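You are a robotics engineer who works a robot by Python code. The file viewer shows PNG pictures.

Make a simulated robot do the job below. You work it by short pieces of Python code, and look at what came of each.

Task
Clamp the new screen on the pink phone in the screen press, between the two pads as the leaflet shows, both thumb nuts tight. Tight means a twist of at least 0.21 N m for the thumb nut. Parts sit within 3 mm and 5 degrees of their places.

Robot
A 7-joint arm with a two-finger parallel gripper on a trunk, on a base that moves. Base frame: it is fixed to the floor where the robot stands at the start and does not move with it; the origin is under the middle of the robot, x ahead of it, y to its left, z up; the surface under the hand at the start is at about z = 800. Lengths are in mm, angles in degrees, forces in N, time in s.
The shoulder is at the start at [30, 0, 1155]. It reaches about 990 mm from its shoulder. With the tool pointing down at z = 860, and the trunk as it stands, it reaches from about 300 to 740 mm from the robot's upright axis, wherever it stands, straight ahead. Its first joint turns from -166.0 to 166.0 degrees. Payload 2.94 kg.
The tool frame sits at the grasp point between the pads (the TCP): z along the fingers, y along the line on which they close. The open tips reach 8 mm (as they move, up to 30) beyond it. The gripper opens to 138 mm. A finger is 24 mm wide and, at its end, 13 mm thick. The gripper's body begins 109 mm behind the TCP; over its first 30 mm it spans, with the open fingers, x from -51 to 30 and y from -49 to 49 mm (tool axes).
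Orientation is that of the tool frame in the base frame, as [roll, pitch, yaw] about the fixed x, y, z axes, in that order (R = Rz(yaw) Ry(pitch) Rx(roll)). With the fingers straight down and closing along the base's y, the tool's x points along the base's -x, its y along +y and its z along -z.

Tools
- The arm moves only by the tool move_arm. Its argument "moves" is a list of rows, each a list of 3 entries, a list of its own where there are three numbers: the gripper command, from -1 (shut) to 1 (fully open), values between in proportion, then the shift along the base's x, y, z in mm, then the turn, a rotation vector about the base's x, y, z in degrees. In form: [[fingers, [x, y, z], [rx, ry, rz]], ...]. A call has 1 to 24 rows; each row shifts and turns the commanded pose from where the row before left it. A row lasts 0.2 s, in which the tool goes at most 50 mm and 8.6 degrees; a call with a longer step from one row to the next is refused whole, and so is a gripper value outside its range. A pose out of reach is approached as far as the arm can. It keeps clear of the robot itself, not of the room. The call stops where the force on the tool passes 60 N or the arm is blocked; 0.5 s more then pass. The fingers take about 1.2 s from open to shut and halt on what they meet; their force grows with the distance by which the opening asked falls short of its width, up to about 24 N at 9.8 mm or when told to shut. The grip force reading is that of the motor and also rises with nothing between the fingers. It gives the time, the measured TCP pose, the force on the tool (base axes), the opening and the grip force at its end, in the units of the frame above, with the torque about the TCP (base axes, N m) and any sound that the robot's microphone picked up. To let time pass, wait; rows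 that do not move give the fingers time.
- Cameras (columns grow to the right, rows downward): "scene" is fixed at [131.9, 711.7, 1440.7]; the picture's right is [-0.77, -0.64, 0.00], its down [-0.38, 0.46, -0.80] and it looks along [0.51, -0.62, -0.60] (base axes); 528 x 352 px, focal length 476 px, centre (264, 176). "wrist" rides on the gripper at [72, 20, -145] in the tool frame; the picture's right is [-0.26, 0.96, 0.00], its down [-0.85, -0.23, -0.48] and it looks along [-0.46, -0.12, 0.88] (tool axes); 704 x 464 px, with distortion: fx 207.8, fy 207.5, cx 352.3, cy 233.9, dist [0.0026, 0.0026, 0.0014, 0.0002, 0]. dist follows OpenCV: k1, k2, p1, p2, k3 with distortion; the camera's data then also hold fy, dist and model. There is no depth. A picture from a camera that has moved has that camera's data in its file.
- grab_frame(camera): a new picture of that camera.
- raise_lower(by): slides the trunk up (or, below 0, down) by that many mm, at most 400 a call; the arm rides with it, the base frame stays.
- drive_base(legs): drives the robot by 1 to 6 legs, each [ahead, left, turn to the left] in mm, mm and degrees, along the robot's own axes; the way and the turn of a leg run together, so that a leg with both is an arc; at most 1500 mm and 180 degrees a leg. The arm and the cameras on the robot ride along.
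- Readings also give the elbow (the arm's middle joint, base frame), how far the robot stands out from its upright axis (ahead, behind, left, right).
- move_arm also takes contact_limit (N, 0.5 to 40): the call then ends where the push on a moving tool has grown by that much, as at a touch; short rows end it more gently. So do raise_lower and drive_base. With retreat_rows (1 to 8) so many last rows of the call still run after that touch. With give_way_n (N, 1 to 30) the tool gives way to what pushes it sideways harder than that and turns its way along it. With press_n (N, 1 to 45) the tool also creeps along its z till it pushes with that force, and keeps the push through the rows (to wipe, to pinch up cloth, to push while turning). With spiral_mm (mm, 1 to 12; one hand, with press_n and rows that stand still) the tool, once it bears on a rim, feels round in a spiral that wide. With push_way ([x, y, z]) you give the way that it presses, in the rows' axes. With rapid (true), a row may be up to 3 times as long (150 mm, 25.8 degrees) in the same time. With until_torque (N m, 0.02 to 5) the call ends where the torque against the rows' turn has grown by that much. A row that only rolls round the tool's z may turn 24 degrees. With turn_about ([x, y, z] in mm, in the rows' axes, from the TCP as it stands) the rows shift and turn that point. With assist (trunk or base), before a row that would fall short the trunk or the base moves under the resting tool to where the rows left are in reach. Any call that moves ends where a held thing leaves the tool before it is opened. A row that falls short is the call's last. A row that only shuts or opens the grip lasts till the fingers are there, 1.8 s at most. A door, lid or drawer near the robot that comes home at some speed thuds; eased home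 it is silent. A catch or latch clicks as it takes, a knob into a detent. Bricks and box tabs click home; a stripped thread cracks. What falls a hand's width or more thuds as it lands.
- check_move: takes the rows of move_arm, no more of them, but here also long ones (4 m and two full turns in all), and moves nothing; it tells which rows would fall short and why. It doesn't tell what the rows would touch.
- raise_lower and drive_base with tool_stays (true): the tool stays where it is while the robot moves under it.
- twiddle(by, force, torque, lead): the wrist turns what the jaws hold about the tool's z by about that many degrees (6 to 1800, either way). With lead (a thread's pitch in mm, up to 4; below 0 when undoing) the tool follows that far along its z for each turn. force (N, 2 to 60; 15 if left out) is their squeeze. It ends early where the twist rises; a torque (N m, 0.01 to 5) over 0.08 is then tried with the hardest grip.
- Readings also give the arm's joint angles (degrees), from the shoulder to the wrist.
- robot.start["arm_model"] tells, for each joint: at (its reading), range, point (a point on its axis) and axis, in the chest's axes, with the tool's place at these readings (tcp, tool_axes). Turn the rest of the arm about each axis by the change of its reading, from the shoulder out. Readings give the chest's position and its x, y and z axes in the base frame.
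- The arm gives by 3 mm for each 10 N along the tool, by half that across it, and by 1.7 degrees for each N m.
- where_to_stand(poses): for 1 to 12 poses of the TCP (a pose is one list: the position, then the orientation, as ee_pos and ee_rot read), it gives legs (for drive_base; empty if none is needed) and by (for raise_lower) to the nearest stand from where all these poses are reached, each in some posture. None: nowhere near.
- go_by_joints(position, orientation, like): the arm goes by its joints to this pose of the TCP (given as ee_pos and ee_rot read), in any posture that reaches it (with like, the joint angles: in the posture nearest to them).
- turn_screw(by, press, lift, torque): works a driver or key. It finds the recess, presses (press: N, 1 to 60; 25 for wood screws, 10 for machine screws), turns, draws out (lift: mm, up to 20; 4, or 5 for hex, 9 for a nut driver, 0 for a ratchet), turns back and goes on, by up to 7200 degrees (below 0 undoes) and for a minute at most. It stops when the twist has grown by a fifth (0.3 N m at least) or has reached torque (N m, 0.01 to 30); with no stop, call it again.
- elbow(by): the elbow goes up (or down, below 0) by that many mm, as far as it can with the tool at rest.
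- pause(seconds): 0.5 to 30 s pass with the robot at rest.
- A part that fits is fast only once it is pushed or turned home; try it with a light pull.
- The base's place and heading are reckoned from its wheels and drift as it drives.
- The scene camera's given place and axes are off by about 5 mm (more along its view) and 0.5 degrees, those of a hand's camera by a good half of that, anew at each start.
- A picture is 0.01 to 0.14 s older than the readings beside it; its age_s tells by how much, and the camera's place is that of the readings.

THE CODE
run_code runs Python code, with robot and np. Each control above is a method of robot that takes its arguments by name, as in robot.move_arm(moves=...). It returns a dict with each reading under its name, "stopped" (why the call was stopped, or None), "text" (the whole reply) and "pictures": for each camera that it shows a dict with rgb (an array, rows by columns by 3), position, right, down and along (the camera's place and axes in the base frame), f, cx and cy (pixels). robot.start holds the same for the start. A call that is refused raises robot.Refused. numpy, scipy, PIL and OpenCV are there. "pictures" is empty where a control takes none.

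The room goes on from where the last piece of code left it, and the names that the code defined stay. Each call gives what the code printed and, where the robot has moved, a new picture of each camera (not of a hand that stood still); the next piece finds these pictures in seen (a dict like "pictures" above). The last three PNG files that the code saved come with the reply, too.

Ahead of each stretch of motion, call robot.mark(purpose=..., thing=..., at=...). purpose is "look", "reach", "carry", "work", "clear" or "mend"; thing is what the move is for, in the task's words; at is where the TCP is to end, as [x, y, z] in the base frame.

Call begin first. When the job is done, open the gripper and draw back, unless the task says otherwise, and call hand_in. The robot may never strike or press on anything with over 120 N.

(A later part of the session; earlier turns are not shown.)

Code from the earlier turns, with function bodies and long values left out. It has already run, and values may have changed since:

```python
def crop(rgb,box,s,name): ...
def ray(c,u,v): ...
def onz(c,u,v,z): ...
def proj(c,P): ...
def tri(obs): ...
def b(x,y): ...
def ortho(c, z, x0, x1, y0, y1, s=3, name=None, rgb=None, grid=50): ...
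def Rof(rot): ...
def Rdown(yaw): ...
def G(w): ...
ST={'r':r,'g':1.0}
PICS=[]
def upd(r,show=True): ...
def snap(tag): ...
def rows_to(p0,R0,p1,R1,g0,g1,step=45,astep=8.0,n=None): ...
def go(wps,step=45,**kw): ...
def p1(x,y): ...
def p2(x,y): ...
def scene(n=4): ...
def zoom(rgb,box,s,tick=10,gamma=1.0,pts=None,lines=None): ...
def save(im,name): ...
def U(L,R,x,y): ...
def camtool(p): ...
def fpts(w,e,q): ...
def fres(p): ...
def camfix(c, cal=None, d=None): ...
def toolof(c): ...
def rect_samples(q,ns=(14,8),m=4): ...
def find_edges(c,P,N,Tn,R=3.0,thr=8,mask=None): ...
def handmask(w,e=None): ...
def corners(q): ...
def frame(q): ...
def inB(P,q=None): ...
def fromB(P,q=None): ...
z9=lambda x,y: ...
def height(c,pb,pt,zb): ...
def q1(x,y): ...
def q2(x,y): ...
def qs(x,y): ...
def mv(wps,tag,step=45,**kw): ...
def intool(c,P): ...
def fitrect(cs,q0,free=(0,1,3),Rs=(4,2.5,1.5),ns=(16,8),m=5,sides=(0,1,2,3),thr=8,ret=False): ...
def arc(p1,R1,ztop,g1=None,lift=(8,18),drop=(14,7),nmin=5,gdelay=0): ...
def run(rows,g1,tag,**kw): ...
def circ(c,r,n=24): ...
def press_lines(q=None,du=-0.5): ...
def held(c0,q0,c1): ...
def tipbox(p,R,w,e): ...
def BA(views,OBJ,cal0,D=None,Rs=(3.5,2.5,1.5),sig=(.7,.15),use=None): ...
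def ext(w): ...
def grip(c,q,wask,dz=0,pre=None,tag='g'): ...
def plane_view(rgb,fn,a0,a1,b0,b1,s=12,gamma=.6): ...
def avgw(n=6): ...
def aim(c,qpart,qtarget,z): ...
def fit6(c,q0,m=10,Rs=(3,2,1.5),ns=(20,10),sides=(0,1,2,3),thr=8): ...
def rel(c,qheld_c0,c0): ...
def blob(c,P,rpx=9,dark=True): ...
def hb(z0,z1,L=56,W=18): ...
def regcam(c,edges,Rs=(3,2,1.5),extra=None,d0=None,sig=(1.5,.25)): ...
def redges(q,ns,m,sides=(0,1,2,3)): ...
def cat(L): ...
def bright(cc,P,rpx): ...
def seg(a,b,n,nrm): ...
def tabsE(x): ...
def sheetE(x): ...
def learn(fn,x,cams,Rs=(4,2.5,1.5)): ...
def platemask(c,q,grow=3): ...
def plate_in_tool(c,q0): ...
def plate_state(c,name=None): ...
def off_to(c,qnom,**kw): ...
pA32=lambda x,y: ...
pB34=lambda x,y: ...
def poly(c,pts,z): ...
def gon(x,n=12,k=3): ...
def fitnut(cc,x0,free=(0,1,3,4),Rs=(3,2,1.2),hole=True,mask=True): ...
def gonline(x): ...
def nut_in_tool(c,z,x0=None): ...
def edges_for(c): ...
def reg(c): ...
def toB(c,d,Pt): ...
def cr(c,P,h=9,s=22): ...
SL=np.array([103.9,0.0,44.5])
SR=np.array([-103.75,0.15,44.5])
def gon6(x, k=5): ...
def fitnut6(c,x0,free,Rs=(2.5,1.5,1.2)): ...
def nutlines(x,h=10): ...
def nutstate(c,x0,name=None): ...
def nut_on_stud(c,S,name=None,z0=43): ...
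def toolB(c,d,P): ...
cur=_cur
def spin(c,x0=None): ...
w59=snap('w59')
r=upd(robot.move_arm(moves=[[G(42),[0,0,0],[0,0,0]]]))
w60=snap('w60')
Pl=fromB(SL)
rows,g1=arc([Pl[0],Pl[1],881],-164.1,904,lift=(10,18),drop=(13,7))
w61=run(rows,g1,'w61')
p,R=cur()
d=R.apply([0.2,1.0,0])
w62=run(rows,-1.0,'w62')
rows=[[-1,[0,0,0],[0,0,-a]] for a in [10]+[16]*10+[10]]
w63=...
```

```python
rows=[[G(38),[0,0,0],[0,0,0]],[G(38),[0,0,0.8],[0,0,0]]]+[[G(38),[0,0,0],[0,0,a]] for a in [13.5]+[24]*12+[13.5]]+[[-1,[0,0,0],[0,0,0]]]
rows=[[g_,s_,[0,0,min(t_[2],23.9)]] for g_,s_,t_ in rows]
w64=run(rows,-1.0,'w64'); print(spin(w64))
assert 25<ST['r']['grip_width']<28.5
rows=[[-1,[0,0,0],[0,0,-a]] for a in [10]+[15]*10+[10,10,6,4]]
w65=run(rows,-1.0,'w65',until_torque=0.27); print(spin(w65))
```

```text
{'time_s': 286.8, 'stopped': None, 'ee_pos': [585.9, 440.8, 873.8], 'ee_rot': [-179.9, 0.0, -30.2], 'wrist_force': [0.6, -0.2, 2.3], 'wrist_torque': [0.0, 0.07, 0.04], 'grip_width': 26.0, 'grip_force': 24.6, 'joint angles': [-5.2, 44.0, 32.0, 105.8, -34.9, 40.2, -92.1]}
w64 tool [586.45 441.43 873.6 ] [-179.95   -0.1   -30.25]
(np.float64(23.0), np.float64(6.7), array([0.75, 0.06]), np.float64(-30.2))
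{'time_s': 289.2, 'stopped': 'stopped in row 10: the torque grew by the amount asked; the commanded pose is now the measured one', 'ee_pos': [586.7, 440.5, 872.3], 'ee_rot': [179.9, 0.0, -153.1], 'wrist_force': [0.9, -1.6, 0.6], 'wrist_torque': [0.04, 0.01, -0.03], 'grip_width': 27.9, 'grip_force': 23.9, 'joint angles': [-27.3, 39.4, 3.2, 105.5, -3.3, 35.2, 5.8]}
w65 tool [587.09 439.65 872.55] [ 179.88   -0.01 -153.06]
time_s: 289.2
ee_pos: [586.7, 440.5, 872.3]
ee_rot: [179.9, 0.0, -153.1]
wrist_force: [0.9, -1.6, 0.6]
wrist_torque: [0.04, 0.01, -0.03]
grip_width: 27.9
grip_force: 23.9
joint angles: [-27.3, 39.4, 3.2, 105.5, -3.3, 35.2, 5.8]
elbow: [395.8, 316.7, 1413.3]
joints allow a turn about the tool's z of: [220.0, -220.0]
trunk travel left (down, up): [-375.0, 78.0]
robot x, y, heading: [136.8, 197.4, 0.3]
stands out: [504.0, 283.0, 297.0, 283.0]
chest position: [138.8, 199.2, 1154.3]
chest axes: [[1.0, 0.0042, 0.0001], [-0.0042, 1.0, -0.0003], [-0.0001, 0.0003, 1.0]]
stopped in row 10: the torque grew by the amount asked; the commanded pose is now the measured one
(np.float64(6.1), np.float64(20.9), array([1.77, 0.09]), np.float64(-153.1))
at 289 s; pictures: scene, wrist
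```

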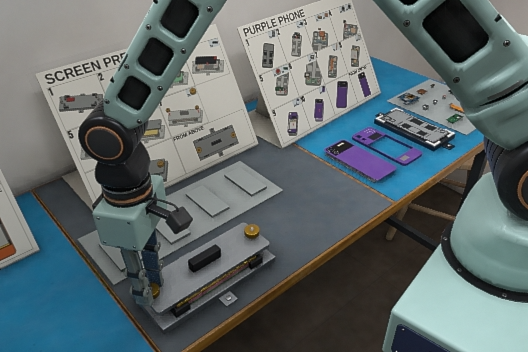

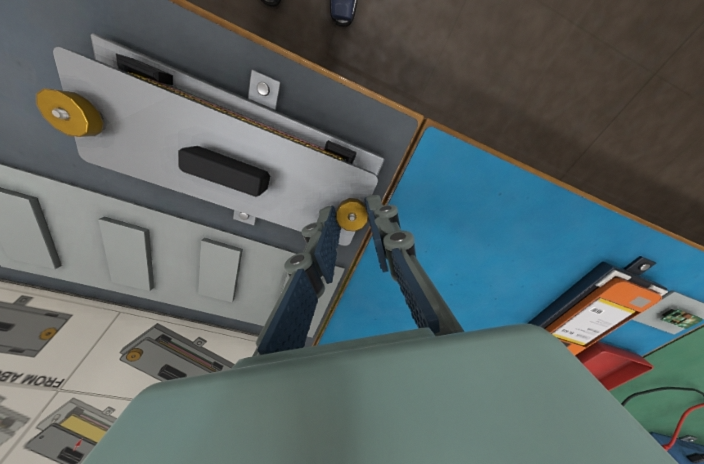

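```python
p,R=cur(); d=R.apply([1.1,0,0])
rows=[[G(35),[0,0,0],[0,0,0]],[G(35),[d[0]/2,d[1]/2,-0.3],[0,0,8]],[G(35),[d[0]/2,d[1]/2,-0.3],[0,0,8]],[-1,[0,0,0],[0,0,0]]]
w66=run(rows,-1.0,'w66'); print(spin(w66))
w67=run([[-1,[0,0,0],[0,0,-3]]]*15,-1.0,'w67',until_torque=0.33); print(spin(w67))
```

```text
{'time_s': 291.2, 'stopped': None, 'ee_pos': [585.5, 441.1, 872.8], 'ee_rot': [-180.0, 0.0, -137.2], 'wrist_force': [1.4, 0.2, 0.4], 'wrist_torque': [-0.05, -0.03, 0.04], 'grip_width': 26.1, 'grip_force': 23.8, 'joint angles': [-24.4, 39.4, 7.0, 105.9, -7.8, 35.2, -6.4]}
w66 tool [586.41 441.51 873.79] [ 179.96    0.   -137.13]
(np.float64(7.7), np.float64(5.2), array([0.01, 0.15]), np.float64(-137.1))
{'time_s': 292.7, 'stopped': 'stopped in row 6: the torque grew by the amount asked; the commanded pose is now the measured one', 'ee_pos': [585.3, 441.2, 872.7], 'ee_rot': [-180.0, 0.0, -148.7], 'wrist_force': [-0.4, 0.2, 0.0], 'wrist_torque': [0.04, 0.0, 0.05], 'grip_width': 26.4, 'grip_force': 23.9, 'joint angles': [-26.5, 39.3, 4.2, 105.9, -4.6, 35.0, 2.6]}
w67 tool [585.42 440.88 874.12] [ 179.93   -0.05 -148.72]
time_s: 292.7
ee_pos: [585.3, 441.2, 872.7]
ee_rot: [-180.0, 0.0, -148.7]
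wrist_force: [-0.4, 0.2, 0.0]
wrist_torque: [0.04, 0.0, 0.05]
grip_width: 26.4
grip_force: 23.9
joint angles: [-26.5, 39.3, 4.2, 105.9, -4.6, 35.0, 2.6]
elbow: [392.7, 317.9, 1412.9]
joints allow a turn about the tool's z of: [220.0, -220.0]
trunk travel left (down, up): [-375.0, 78.0]
robot x, y, heading: [136.7, 197.4, 0.3]
stands out: [502.0, 283.0, 296.0, 283.0]
chest position: [138.8, 199.0, 1154.3]
chest axes: [[1.0, 0.0042, 0.0], [-0.0042, 1.0, -0.0001], [0.0, 0.0001, 1.0]]
stopped in row 6: the torque grew by the amount asked; the commanded pose is now the measured one
(np.float64(26.3), np.float64(5.0), array([-0.11,  0.13]), np.float64(-148.7))
at 293 s; pictures: scene, wrist
```

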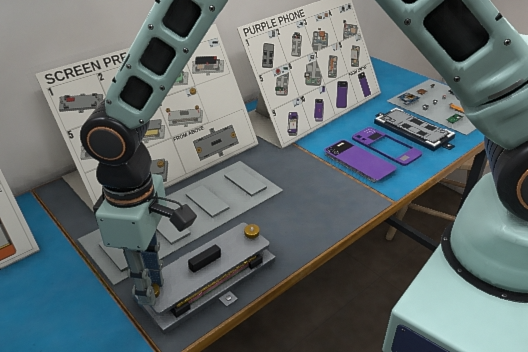

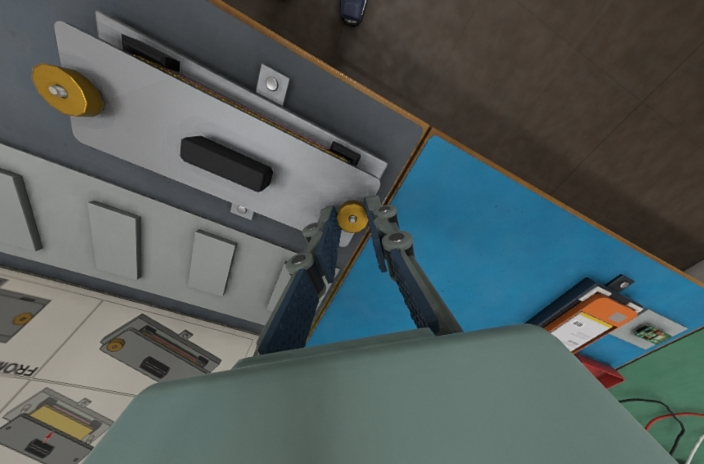

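```python
r=upd(robot.move_arm(moves=[[-1,[0,0,0],[0,0,-0.8]]]*4))
w68=snap('w68'); print(r['wrist_torque'],spin(w68)); print(r['text'])
```

```text
{'time_s': 293.7, 'stopped': None, 'ee_pos': [585.2, 441.2, 872.7], 'ee_rot': [-180.0, 0.1, -150.9], 'wrist_force': [0.1, -0.4, 0.3], 'wrist_torque': [0.04, -0.02, 0.42], 'grip_width': 26.4, 'grip_force': 23.7, 'joint angles': [-27.0, 39.2, 3.7, 105.9, -4.1, 35.0, 4.4]}
[0.04, -0.02, 0.42] (np.float64(26.6), np.float64(2.5), array([-0.16,  0.17]), np.float64(-151.0))
time_s: 293.7
ee_pos: [585.2, 441.2, 872.7]
ee_rot: [-180.0, 0.1, -150.9]
wrist_force: [0.1, -0.4, 0.3]
wrist_torque: [0.04, -0.02, 0.42]
grip_width: 26.4
grip_force: 23.7
joint angles: [-27.0, 39.2, 3.7, 105.9, -4.1, 35.0, 4.4]
elbow: [394.2, 319.1, 1413.5]
joints allow a turn about the tool's z of: [220.0, -220.0]
trunk travel left (down, up): [-375.0, 78.0]
robot x, y, heading: [136.7, 197.4, 0.3]
stands out: [502.0, 283.0, 296.0, 283.0]
chest position: [138.9, 198.9, 1154.3]
chest axes: [[1.0, 0.0042, 0.0], [-0.0042, 1.0, 0.0], [0.0, 0.0, 1.0]]
at 294 s; pictures: scene, wrist
```

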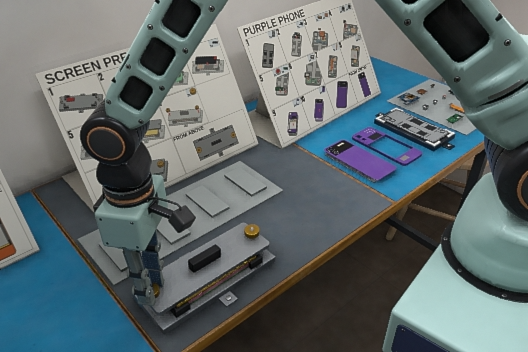

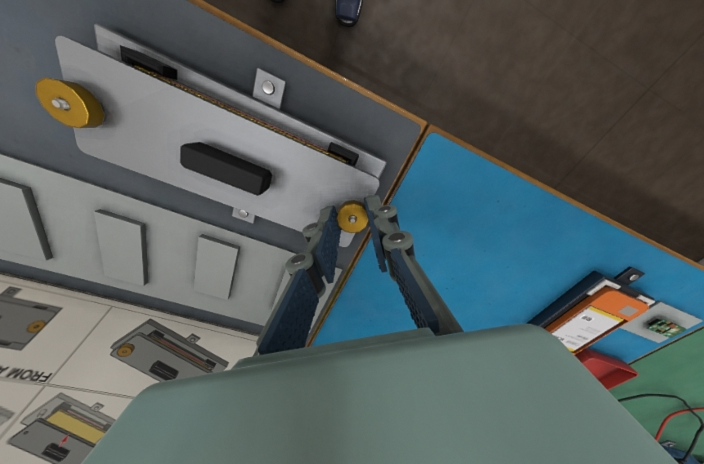

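```python
robot.mark(purpose="clear",thing="thumb nut",at=[586,441,900])
r=upd(robot.move_arm(moves=[[G(40),[0,0,0],[0,0,0]]])); ST['g']=G(40)
w69=snap('w69'); w69['rgb']=avgw(4); _=nut_on_stud(w69,SL,'b.png',z0=40.8)
robot.mark(purpose="reach",thing="thumb nut",at=[553,236,872])
Pr=fromB(SR)
rows,g1=arc([Pr[0],Pr[1],880],-137.6,904,lift=(10,18),drop=(13,7))
w70=run(rows,g1,'w70'); w70['rgb']=avgw(4)
N70,x70,d70=nut_on_stud(w70,SR,'a.png',z0=40.6)
print('nut in tool',toolB(w70,d70,fromB([SR[0],SR[1],40.6])),toolB(w70,d70,x70[:3]))
```

```text
{'time_s': 294.3, 'stopped': None, 'ee_pos': [585.2, 441.3, 872.7], 'ee_rot': [-180.0, -0.1, -152.1], 'wrist_force': [-1.3, -0.2, -0.3], 'wrist_torque': [-0.01, -0.01, 0.0], 'grip_width': 39.5, 'grip_force': 0.1, 'joint angles': [-27.2, 39.2, 3.4, 105.9, -3.8, 35.0, 5.2]}
reg [ 0.12 -0.65  2.27  0.11 -0.16  0.14] (123, 0.08) | stud [103.46   0.82  44.5 ] | nut top [103.12   0.69  43.21] spin 25.3 size 26.93 (36, 0.09) | stud in tool [-0.49  0.07 17.33]
{'time_s': 297.0, 'stopped': None, 'ee_pos': [552.5, 236.9, 880.9], 'ee_rot': [-179.9, -0.1, -137.7], 'wrist_force': [0.5, -0.3, 0.6], 'wrist_torque': [0.01, -0.03, -0.02], 'grip_width': 39.5, 'grip_force': 0.1, 'joint angles': [0.1, 29.1, 6.3, 125.3, -7.3, 26.0, -30.1]}
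w70 tool [553.36 236.11 880.3 ] [-179.92   -0.18 -137.78]
reg [ 0.28 -0.27  2.12 -0.06  0.07 -0.05] (158, 0.08) | stud [-104.23    0.51   44.5 ] | nut top [-104.32    0.45   43.2 ] spin 4.4 size 27.12 (36, 0.14) | stud in tool [ 1.48  0.38 25.4 ]
nut in tool [ 0.86  0.4  29.29] [ 0.43 -0.02 29.29]
at 297 s; pictures: scene, wrist, b.png, a.png
```

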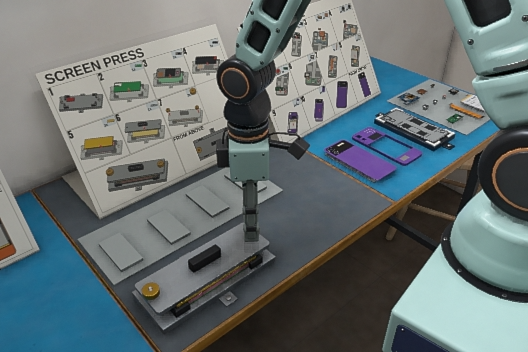

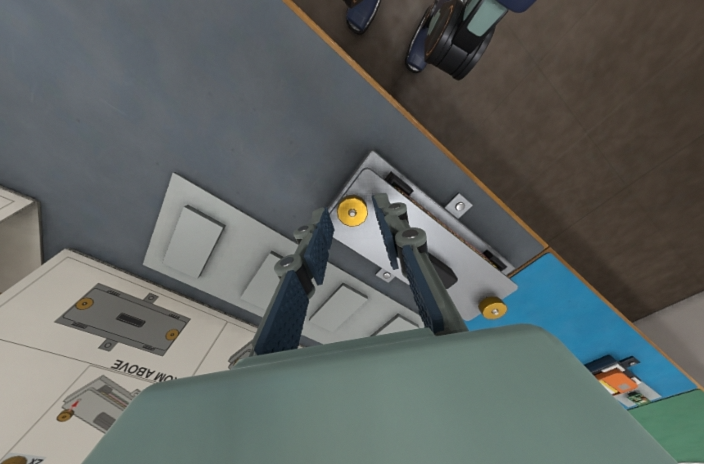

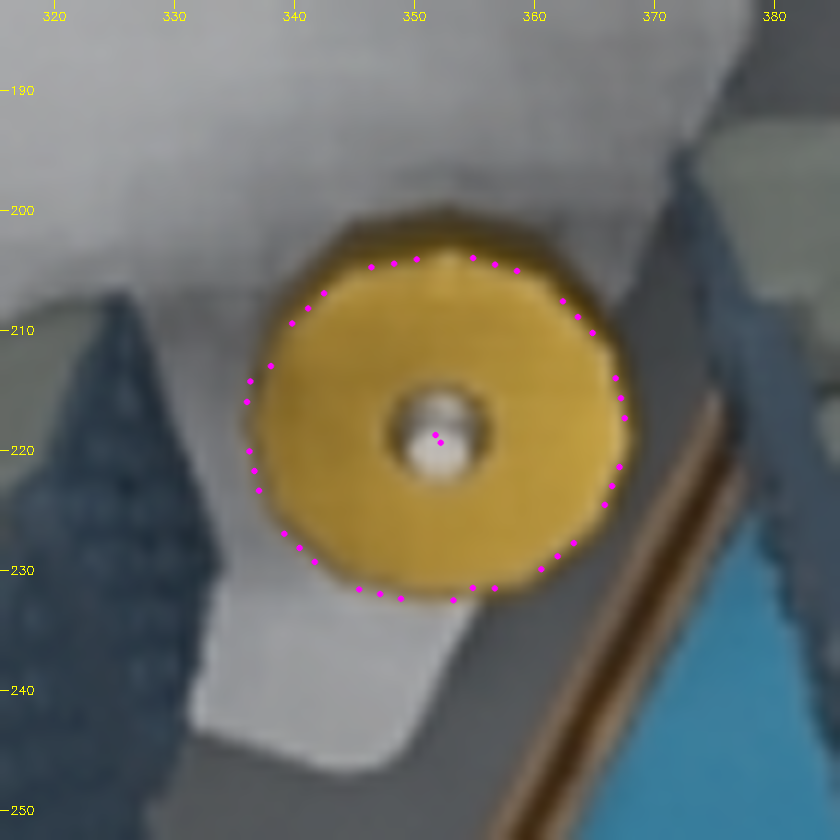

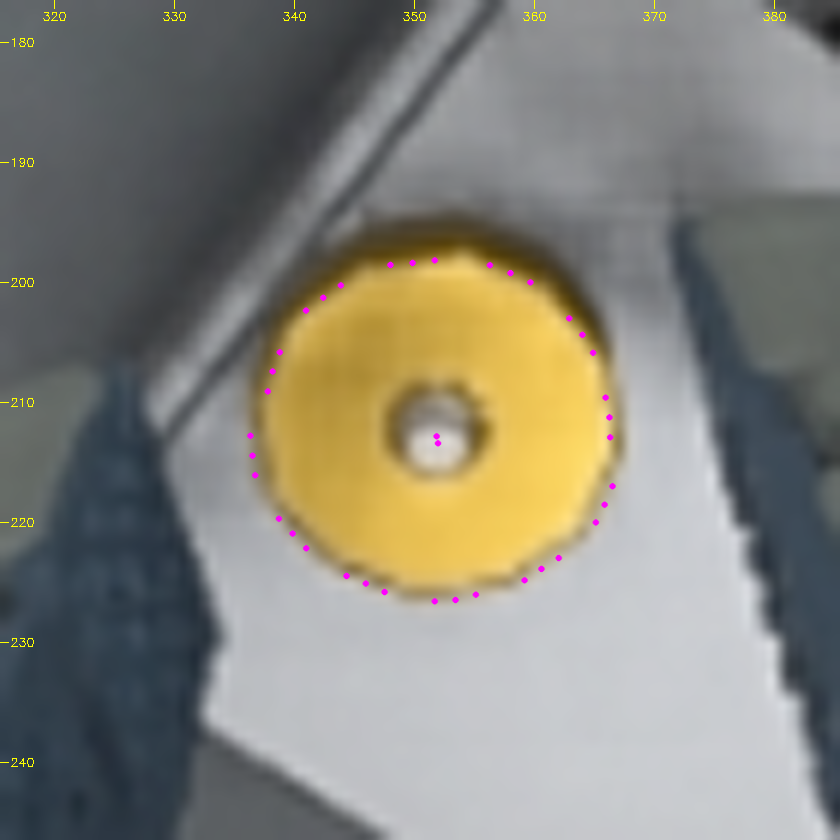

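```python
print(cur(), ST['g'])
print(ST.keys())
r=robot.grab_frame(camera="wrist")
print(r['text'])
from PIL import Image
Image.fromarray(r['pictures']['wrist']['rgb']).resize((1408,928),Image.LANCZOS).save('now_w.png')
```

```text
(array([553.36, 236.11, 880.3 ]), Rotation.from_matrix(array([[-0.74, -0.67, -0.  ],
                            [-0.67,  0.74, -0.  ],
                            [ 0.  , -0.  , -1.  ]]))) -0.42028985507246375
dict_keys(['r', 'g'])
taken
at 297 s; pictures: now_w.png
```

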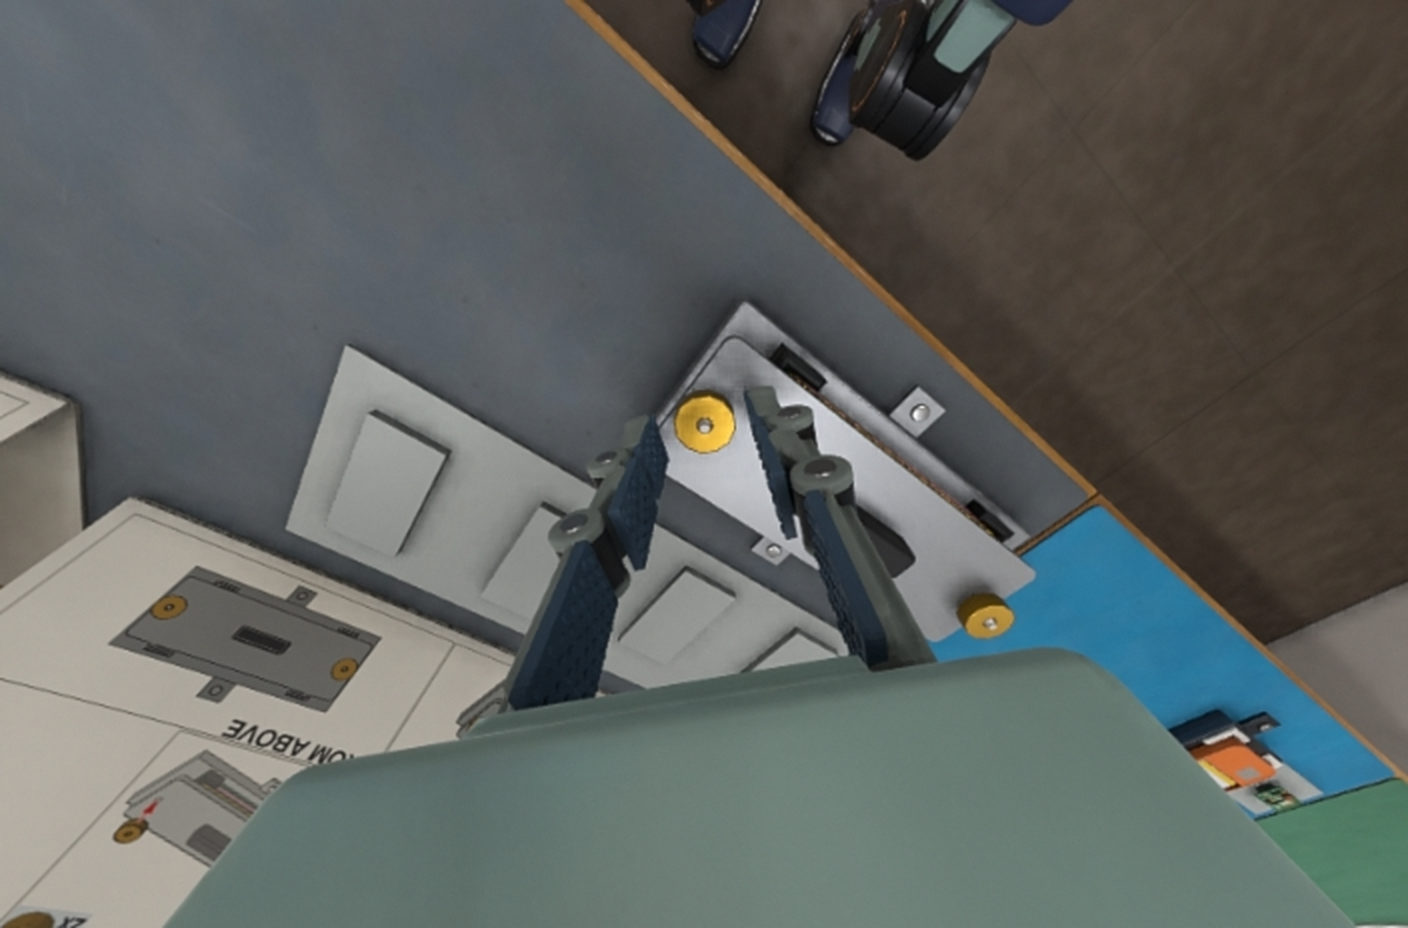

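```python
p,R=cur()
tgt=np.array([553.4,236.1,871.6])
robot.mark(purpose="reach",thing="thumb nut",at=list(tgt))
d=tgt-p
g=ST['g']
rows=[[g,list(map(float,d*0.6)),[0,0,0]],[g,list(map(float,d*0.4)),[0,0,0]],[-1,[0,0,0],[0,0,0]]]
c=run(rows,-1,'w71')
print(ST['r']['text'])
```

```text
{'time_s': 298.3, 'stopped': None, 'ee_pos': [553.7, 236.3, 872.0], 'ee_rot': [179.9, -0.2, -137.2], 'wrist_force': [-1.3, 1.6, 0.8], 'wrist_torque': [0.01, 0.01, 0.01], 'grip_width': 26.2, 'grip_force': 23.8, 'joint angles': [0.0, 30.3, 6.2, 125.3, -7.7, 24.9, -30.3]}
w71 tool [553.37 235.   872.78] [-179.95   -0.19 -137.23]
time_s: 298.3
ee_pos: [553.7, 236.3, 872.0]
ee_rot: [179.9, -0.2, -137.2]
wrist_force: [-1.3, 1.6, 0.8]
wrist_torque: [0.01, 0.01, 0.01]
grip_width: 26.2
grip_force: 23.8
joint angles: [0.0, 30.3, 6.2, 125.3, -7.7, 24.9, -30.3]
elbow: [379.5, 204.0, 1449.3]
joints allow a turn about the tool's z of: [270.0, -190.0]
trunk travel left (down, up): [-375.0, 78.0]
robot x, y, heading: [136.7, 197.4, 0.3]
stands out: [469.0, 283.0, 283.0, 283.0]
chest position: [138.7, 199.0, 1154.3]
chest axes: [[1.0, 0.0042, 0.0001], [-0.0042, 1.0, -0.0001], [-0.0001, 0.0001, 1.0]]
at 298 s; pictures: scene, wrist
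```

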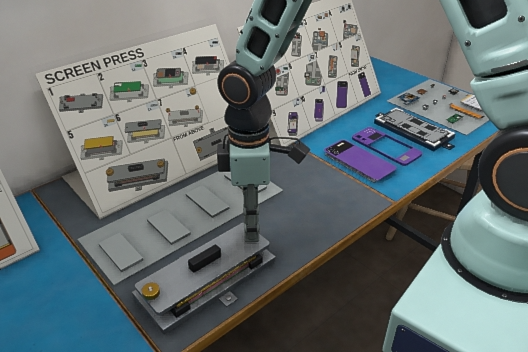

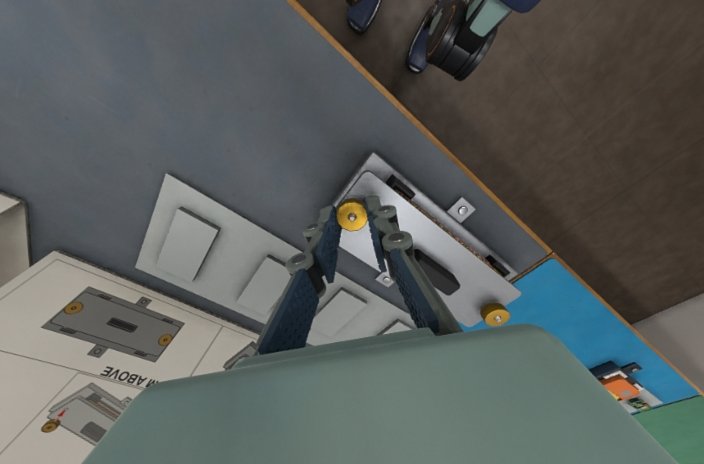

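```python
print('before',spin(PICS[-1]))
robot.mark(purpose="work",thing="thumb nut",at=[553.7,236.3,872.0])
rows=[[-1,[0,0,0],[0,0,-1.0]] for i in range(5)]
c=run(rows,-1,'w72',until_torque=0.36)
print(ST['r']['text'])
print('after',spin(c))
```

```text
before (np.float64(4.6), np.float64(8.2), array([1.19, 0.35]), np.float64(-137.2))
{'time_s': 299.4, 'stopped': 'stopped in row 3: the torque grew by the amount asked; the commanded pose is now the measured one', 'ee_pos': [553.7, 236.3, 872.0], 'ee_rot': [180.0, -0.2, -139.0], 'wrist_force': [-0.1, 0.0, -0.2], 'wrist_torque': [-0.03, 0.04, -0.03], 'grip_width': 26.2, 'grip_force': 23.9, 'joint angles': [-0.4, 30.3, 5.7, 125.3, -7.2, 24.9, -28.9]}
w72 tool [551.83 234.67 873.01] [ 179.97   -0.14 -139.  ]
time_s: 299.4
ee_pos: [553.7, 236.3, 872.0]
ee_rot: [180.0, -0.2, -139.0]
wrist_force: [-0.1, 0.0, -0.2]
wrist_torque: [-0.03, 0.04, -0.03]
grip_width: 26.2
grip_force: 23.9
joint angles: [-0.4, 30.3, 5.7, 125.3, -7.2, 24.9, -28.9]
elbow: [378.4, 205.4, 1449.1]
joints allow a turn about the tool's z of: [270.0, -190.0]
trunk travel left (down, up): [-375.0, 78.0]
robot x, y, heading: [136.7, 197.4, 0.3]
stands out: [469.0, 283.0, 283.0, 283.0]
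chest position: [138.8, 199.0, 1154.3]
chest axes: [[1.0, 0.0042, 0.0], [-0.0042, 1.0, 0.0], [0.0, 0.0, 1.0]]
stopped in row 3: the torque grew by the amount asked; the commanded pose is now the measured one
time_s: 299.4
ee_pos: [553.7, 236.3, 872.0]
ee_rot: [180.0, -0.2, -139.0]
wrist_force: [-0.1, 0.0, -0.2]
wrist_torque: [-0.03, 0.04, -0.03]
grip_width: 26.2
grip_force: 23.9
joint angles: [-0.4, 30.3, 5.7, 125.3, -7.2, 24.9, -28.9]
elbow: [378.4, 205.4, 1449.1]
joints allow a turn about the tool's z of: [270.0, -190.0]
trunk travel left (down, up): [-375.0, 78.0]
robot x, y, heading: [136.7, 197.4, 0.3]
stands out: [469.0, 283.0, 283.0, 283.0]
chest position: [138.8, 199.0, 1154.3]
chest axes: [[1.0, 0.0042, 0.0], [-0.0042, 1.0, 0.0], [0.0, 0.0, 1.0]]
stopped in row 3: the torque grew by the amount asked; the commanded pose is now the measured one
after (np.float64(4.5), np.float64(6.5), array([1.23, 0.37]), np.float64(-139.0))
at 299 s; pictures: scene, wrist
```

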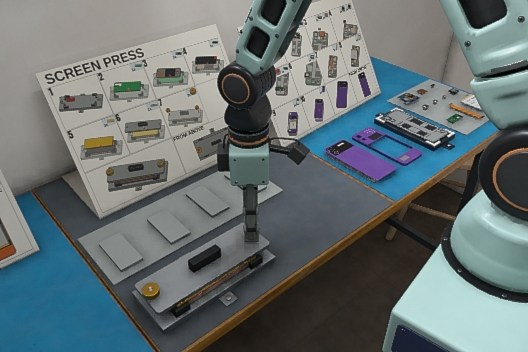

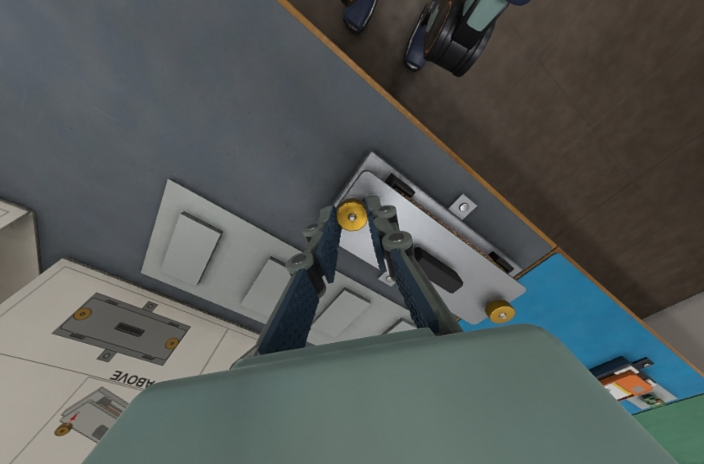

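```python
rows=[[-1,[0,0,0],[0,0,-0.6]] for i in range(2)]
c=run(rows,-1,'w73')
print('after',spin(c))
```

```text
{'time_s': 300.0, 'stopped': None, 'ee_pos': [553.7, 236.3, 872.0], 'ee_rot': [180.0, -0.2, -139.3], 'wrist_force': [1.0, 0.9, 0.4], 'wrist_torque': [-0.01, 0.04, 0.37], 'grip_width': 26.2, 'grip_force': 24.3, 'joint angles': [-0.5, 30.3, 5.7, 125.3, -7.1, 24.9, -28.6]}
w73 tool [552.16 235.34 872.93] [ 179.96   -0.2  -139.29]
after (np.float64(3.8), np.float64(6.9), array([1.25, 0.38]), np.float64(-139.3))
at 300 s; pictures: scene, wrist
```

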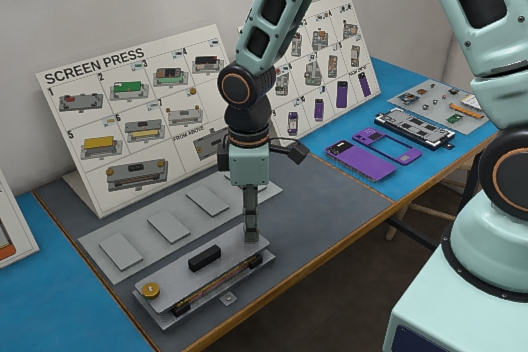

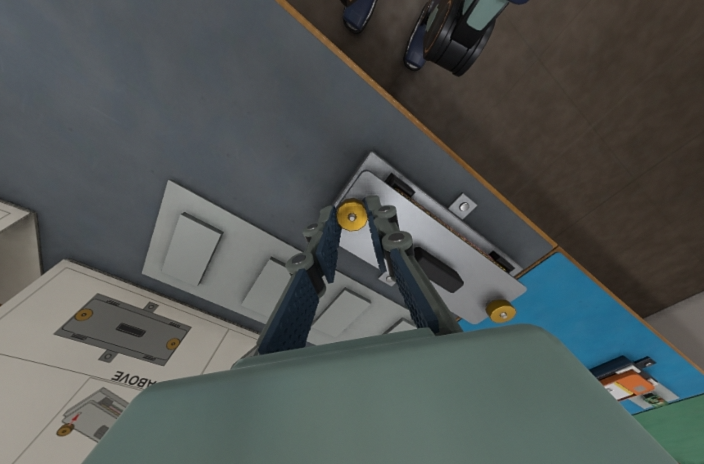

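```python
robot.mark(purpose="clear",thing="thumb nut",at=[513.7,226.3,1012.0])
rows=[[G(42),[0,0,0],[0,0,0]],
      [G(42),[0,0,12],[0,0,0]],
      [G(50),[0,0,28],[0,0,0]],
      [G(75),[-8,-2,38],[0,0,0]],
      [G(100),[-14,-4,34],[0,0,0]],
      [G(122),[-12,-3,20],[0,0,0]],
      [1,[-6,-1,8],[0,0,0]]]
print(robot.check_move(moves=rows)['text'])
c=run(rows,1,'w74')
print(ST['r']['text'])
s=scene(6)
import inspect
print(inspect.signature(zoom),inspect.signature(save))
Image.fromarray(s['rgb'][200:352,100:320]).resize((1320,912),Image.LANCZOS).save('fin_scene.png')
Image.fromarray(c['rgb']).resize((1408,928),Image.LANCZOS).save('fin_w.png')
```

```text
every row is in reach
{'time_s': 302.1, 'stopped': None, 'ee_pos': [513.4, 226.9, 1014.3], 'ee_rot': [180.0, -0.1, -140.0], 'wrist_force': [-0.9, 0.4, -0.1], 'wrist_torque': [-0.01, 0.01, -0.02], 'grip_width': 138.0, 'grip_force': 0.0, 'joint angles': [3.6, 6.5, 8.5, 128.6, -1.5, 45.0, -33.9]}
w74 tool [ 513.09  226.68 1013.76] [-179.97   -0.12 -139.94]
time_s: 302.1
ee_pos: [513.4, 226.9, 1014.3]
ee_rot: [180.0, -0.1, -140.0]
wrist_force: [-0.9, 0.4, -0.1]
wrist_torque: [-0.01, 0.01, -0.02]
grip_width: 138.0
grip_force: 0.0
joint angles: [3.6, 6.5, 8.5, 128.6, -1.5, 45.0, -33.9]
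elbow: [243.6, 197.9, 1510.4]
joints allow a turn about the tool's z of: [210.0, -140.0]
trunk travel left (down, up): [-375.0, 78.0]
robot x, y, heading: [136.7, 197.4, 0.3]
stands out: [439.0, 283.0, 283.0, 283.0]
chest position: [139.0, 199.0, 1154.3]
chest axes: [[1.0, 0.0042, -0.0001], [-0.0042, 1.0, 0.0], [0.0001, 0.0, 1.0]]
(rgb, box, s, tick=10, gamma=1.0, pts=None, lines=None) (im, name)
at 302 s; pictures: scene, wrist, fin_scene.png, fin_w.png
```

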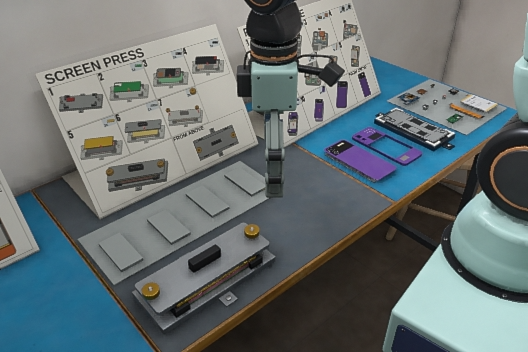

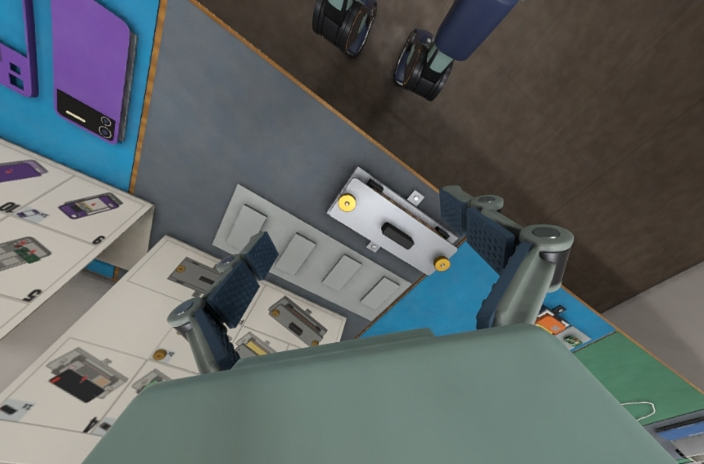

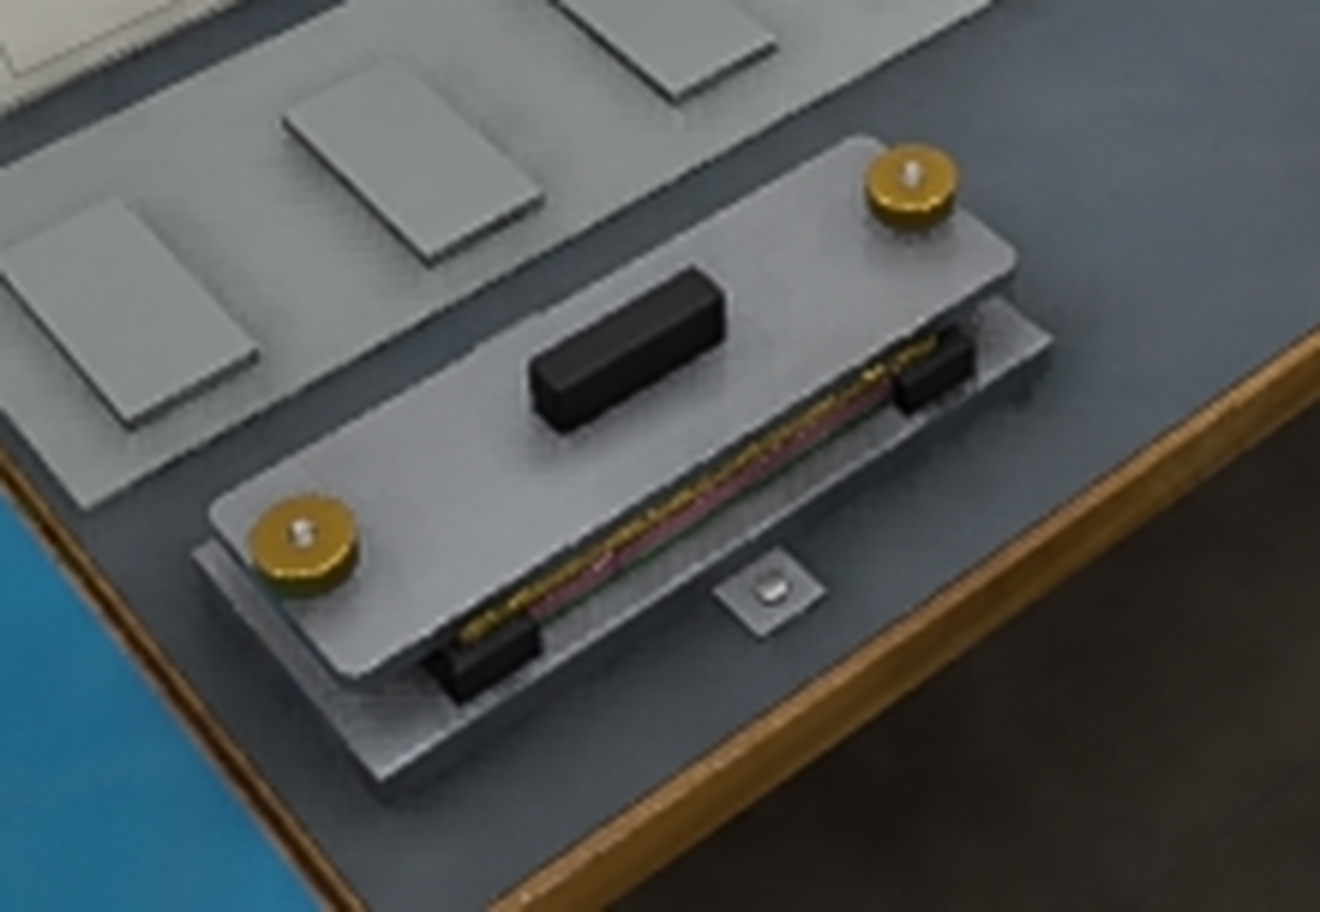

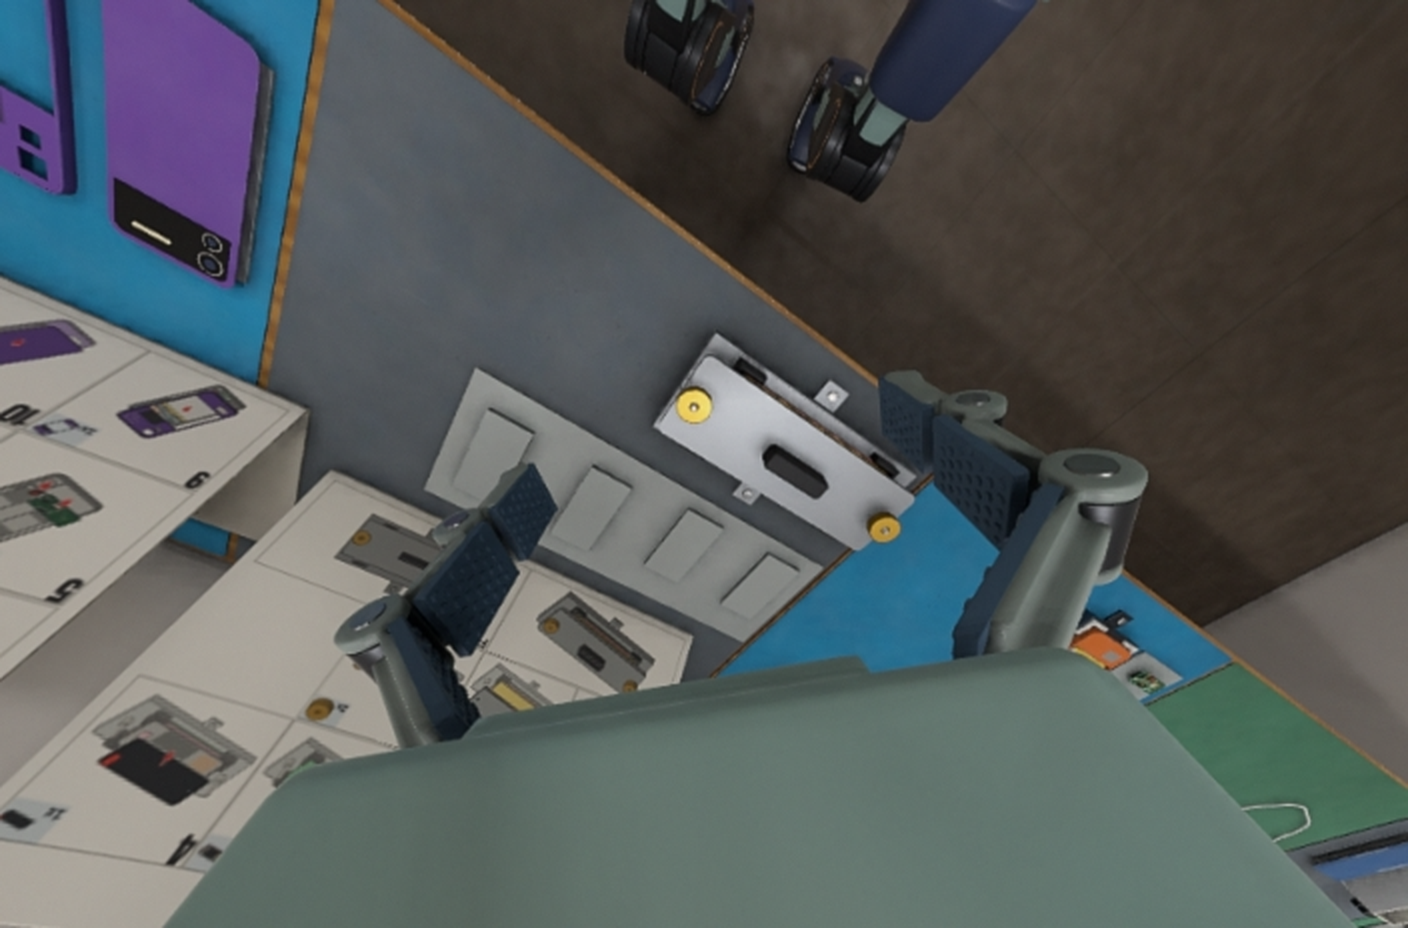

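Request:
hand_in()

```text
Handed in.
```

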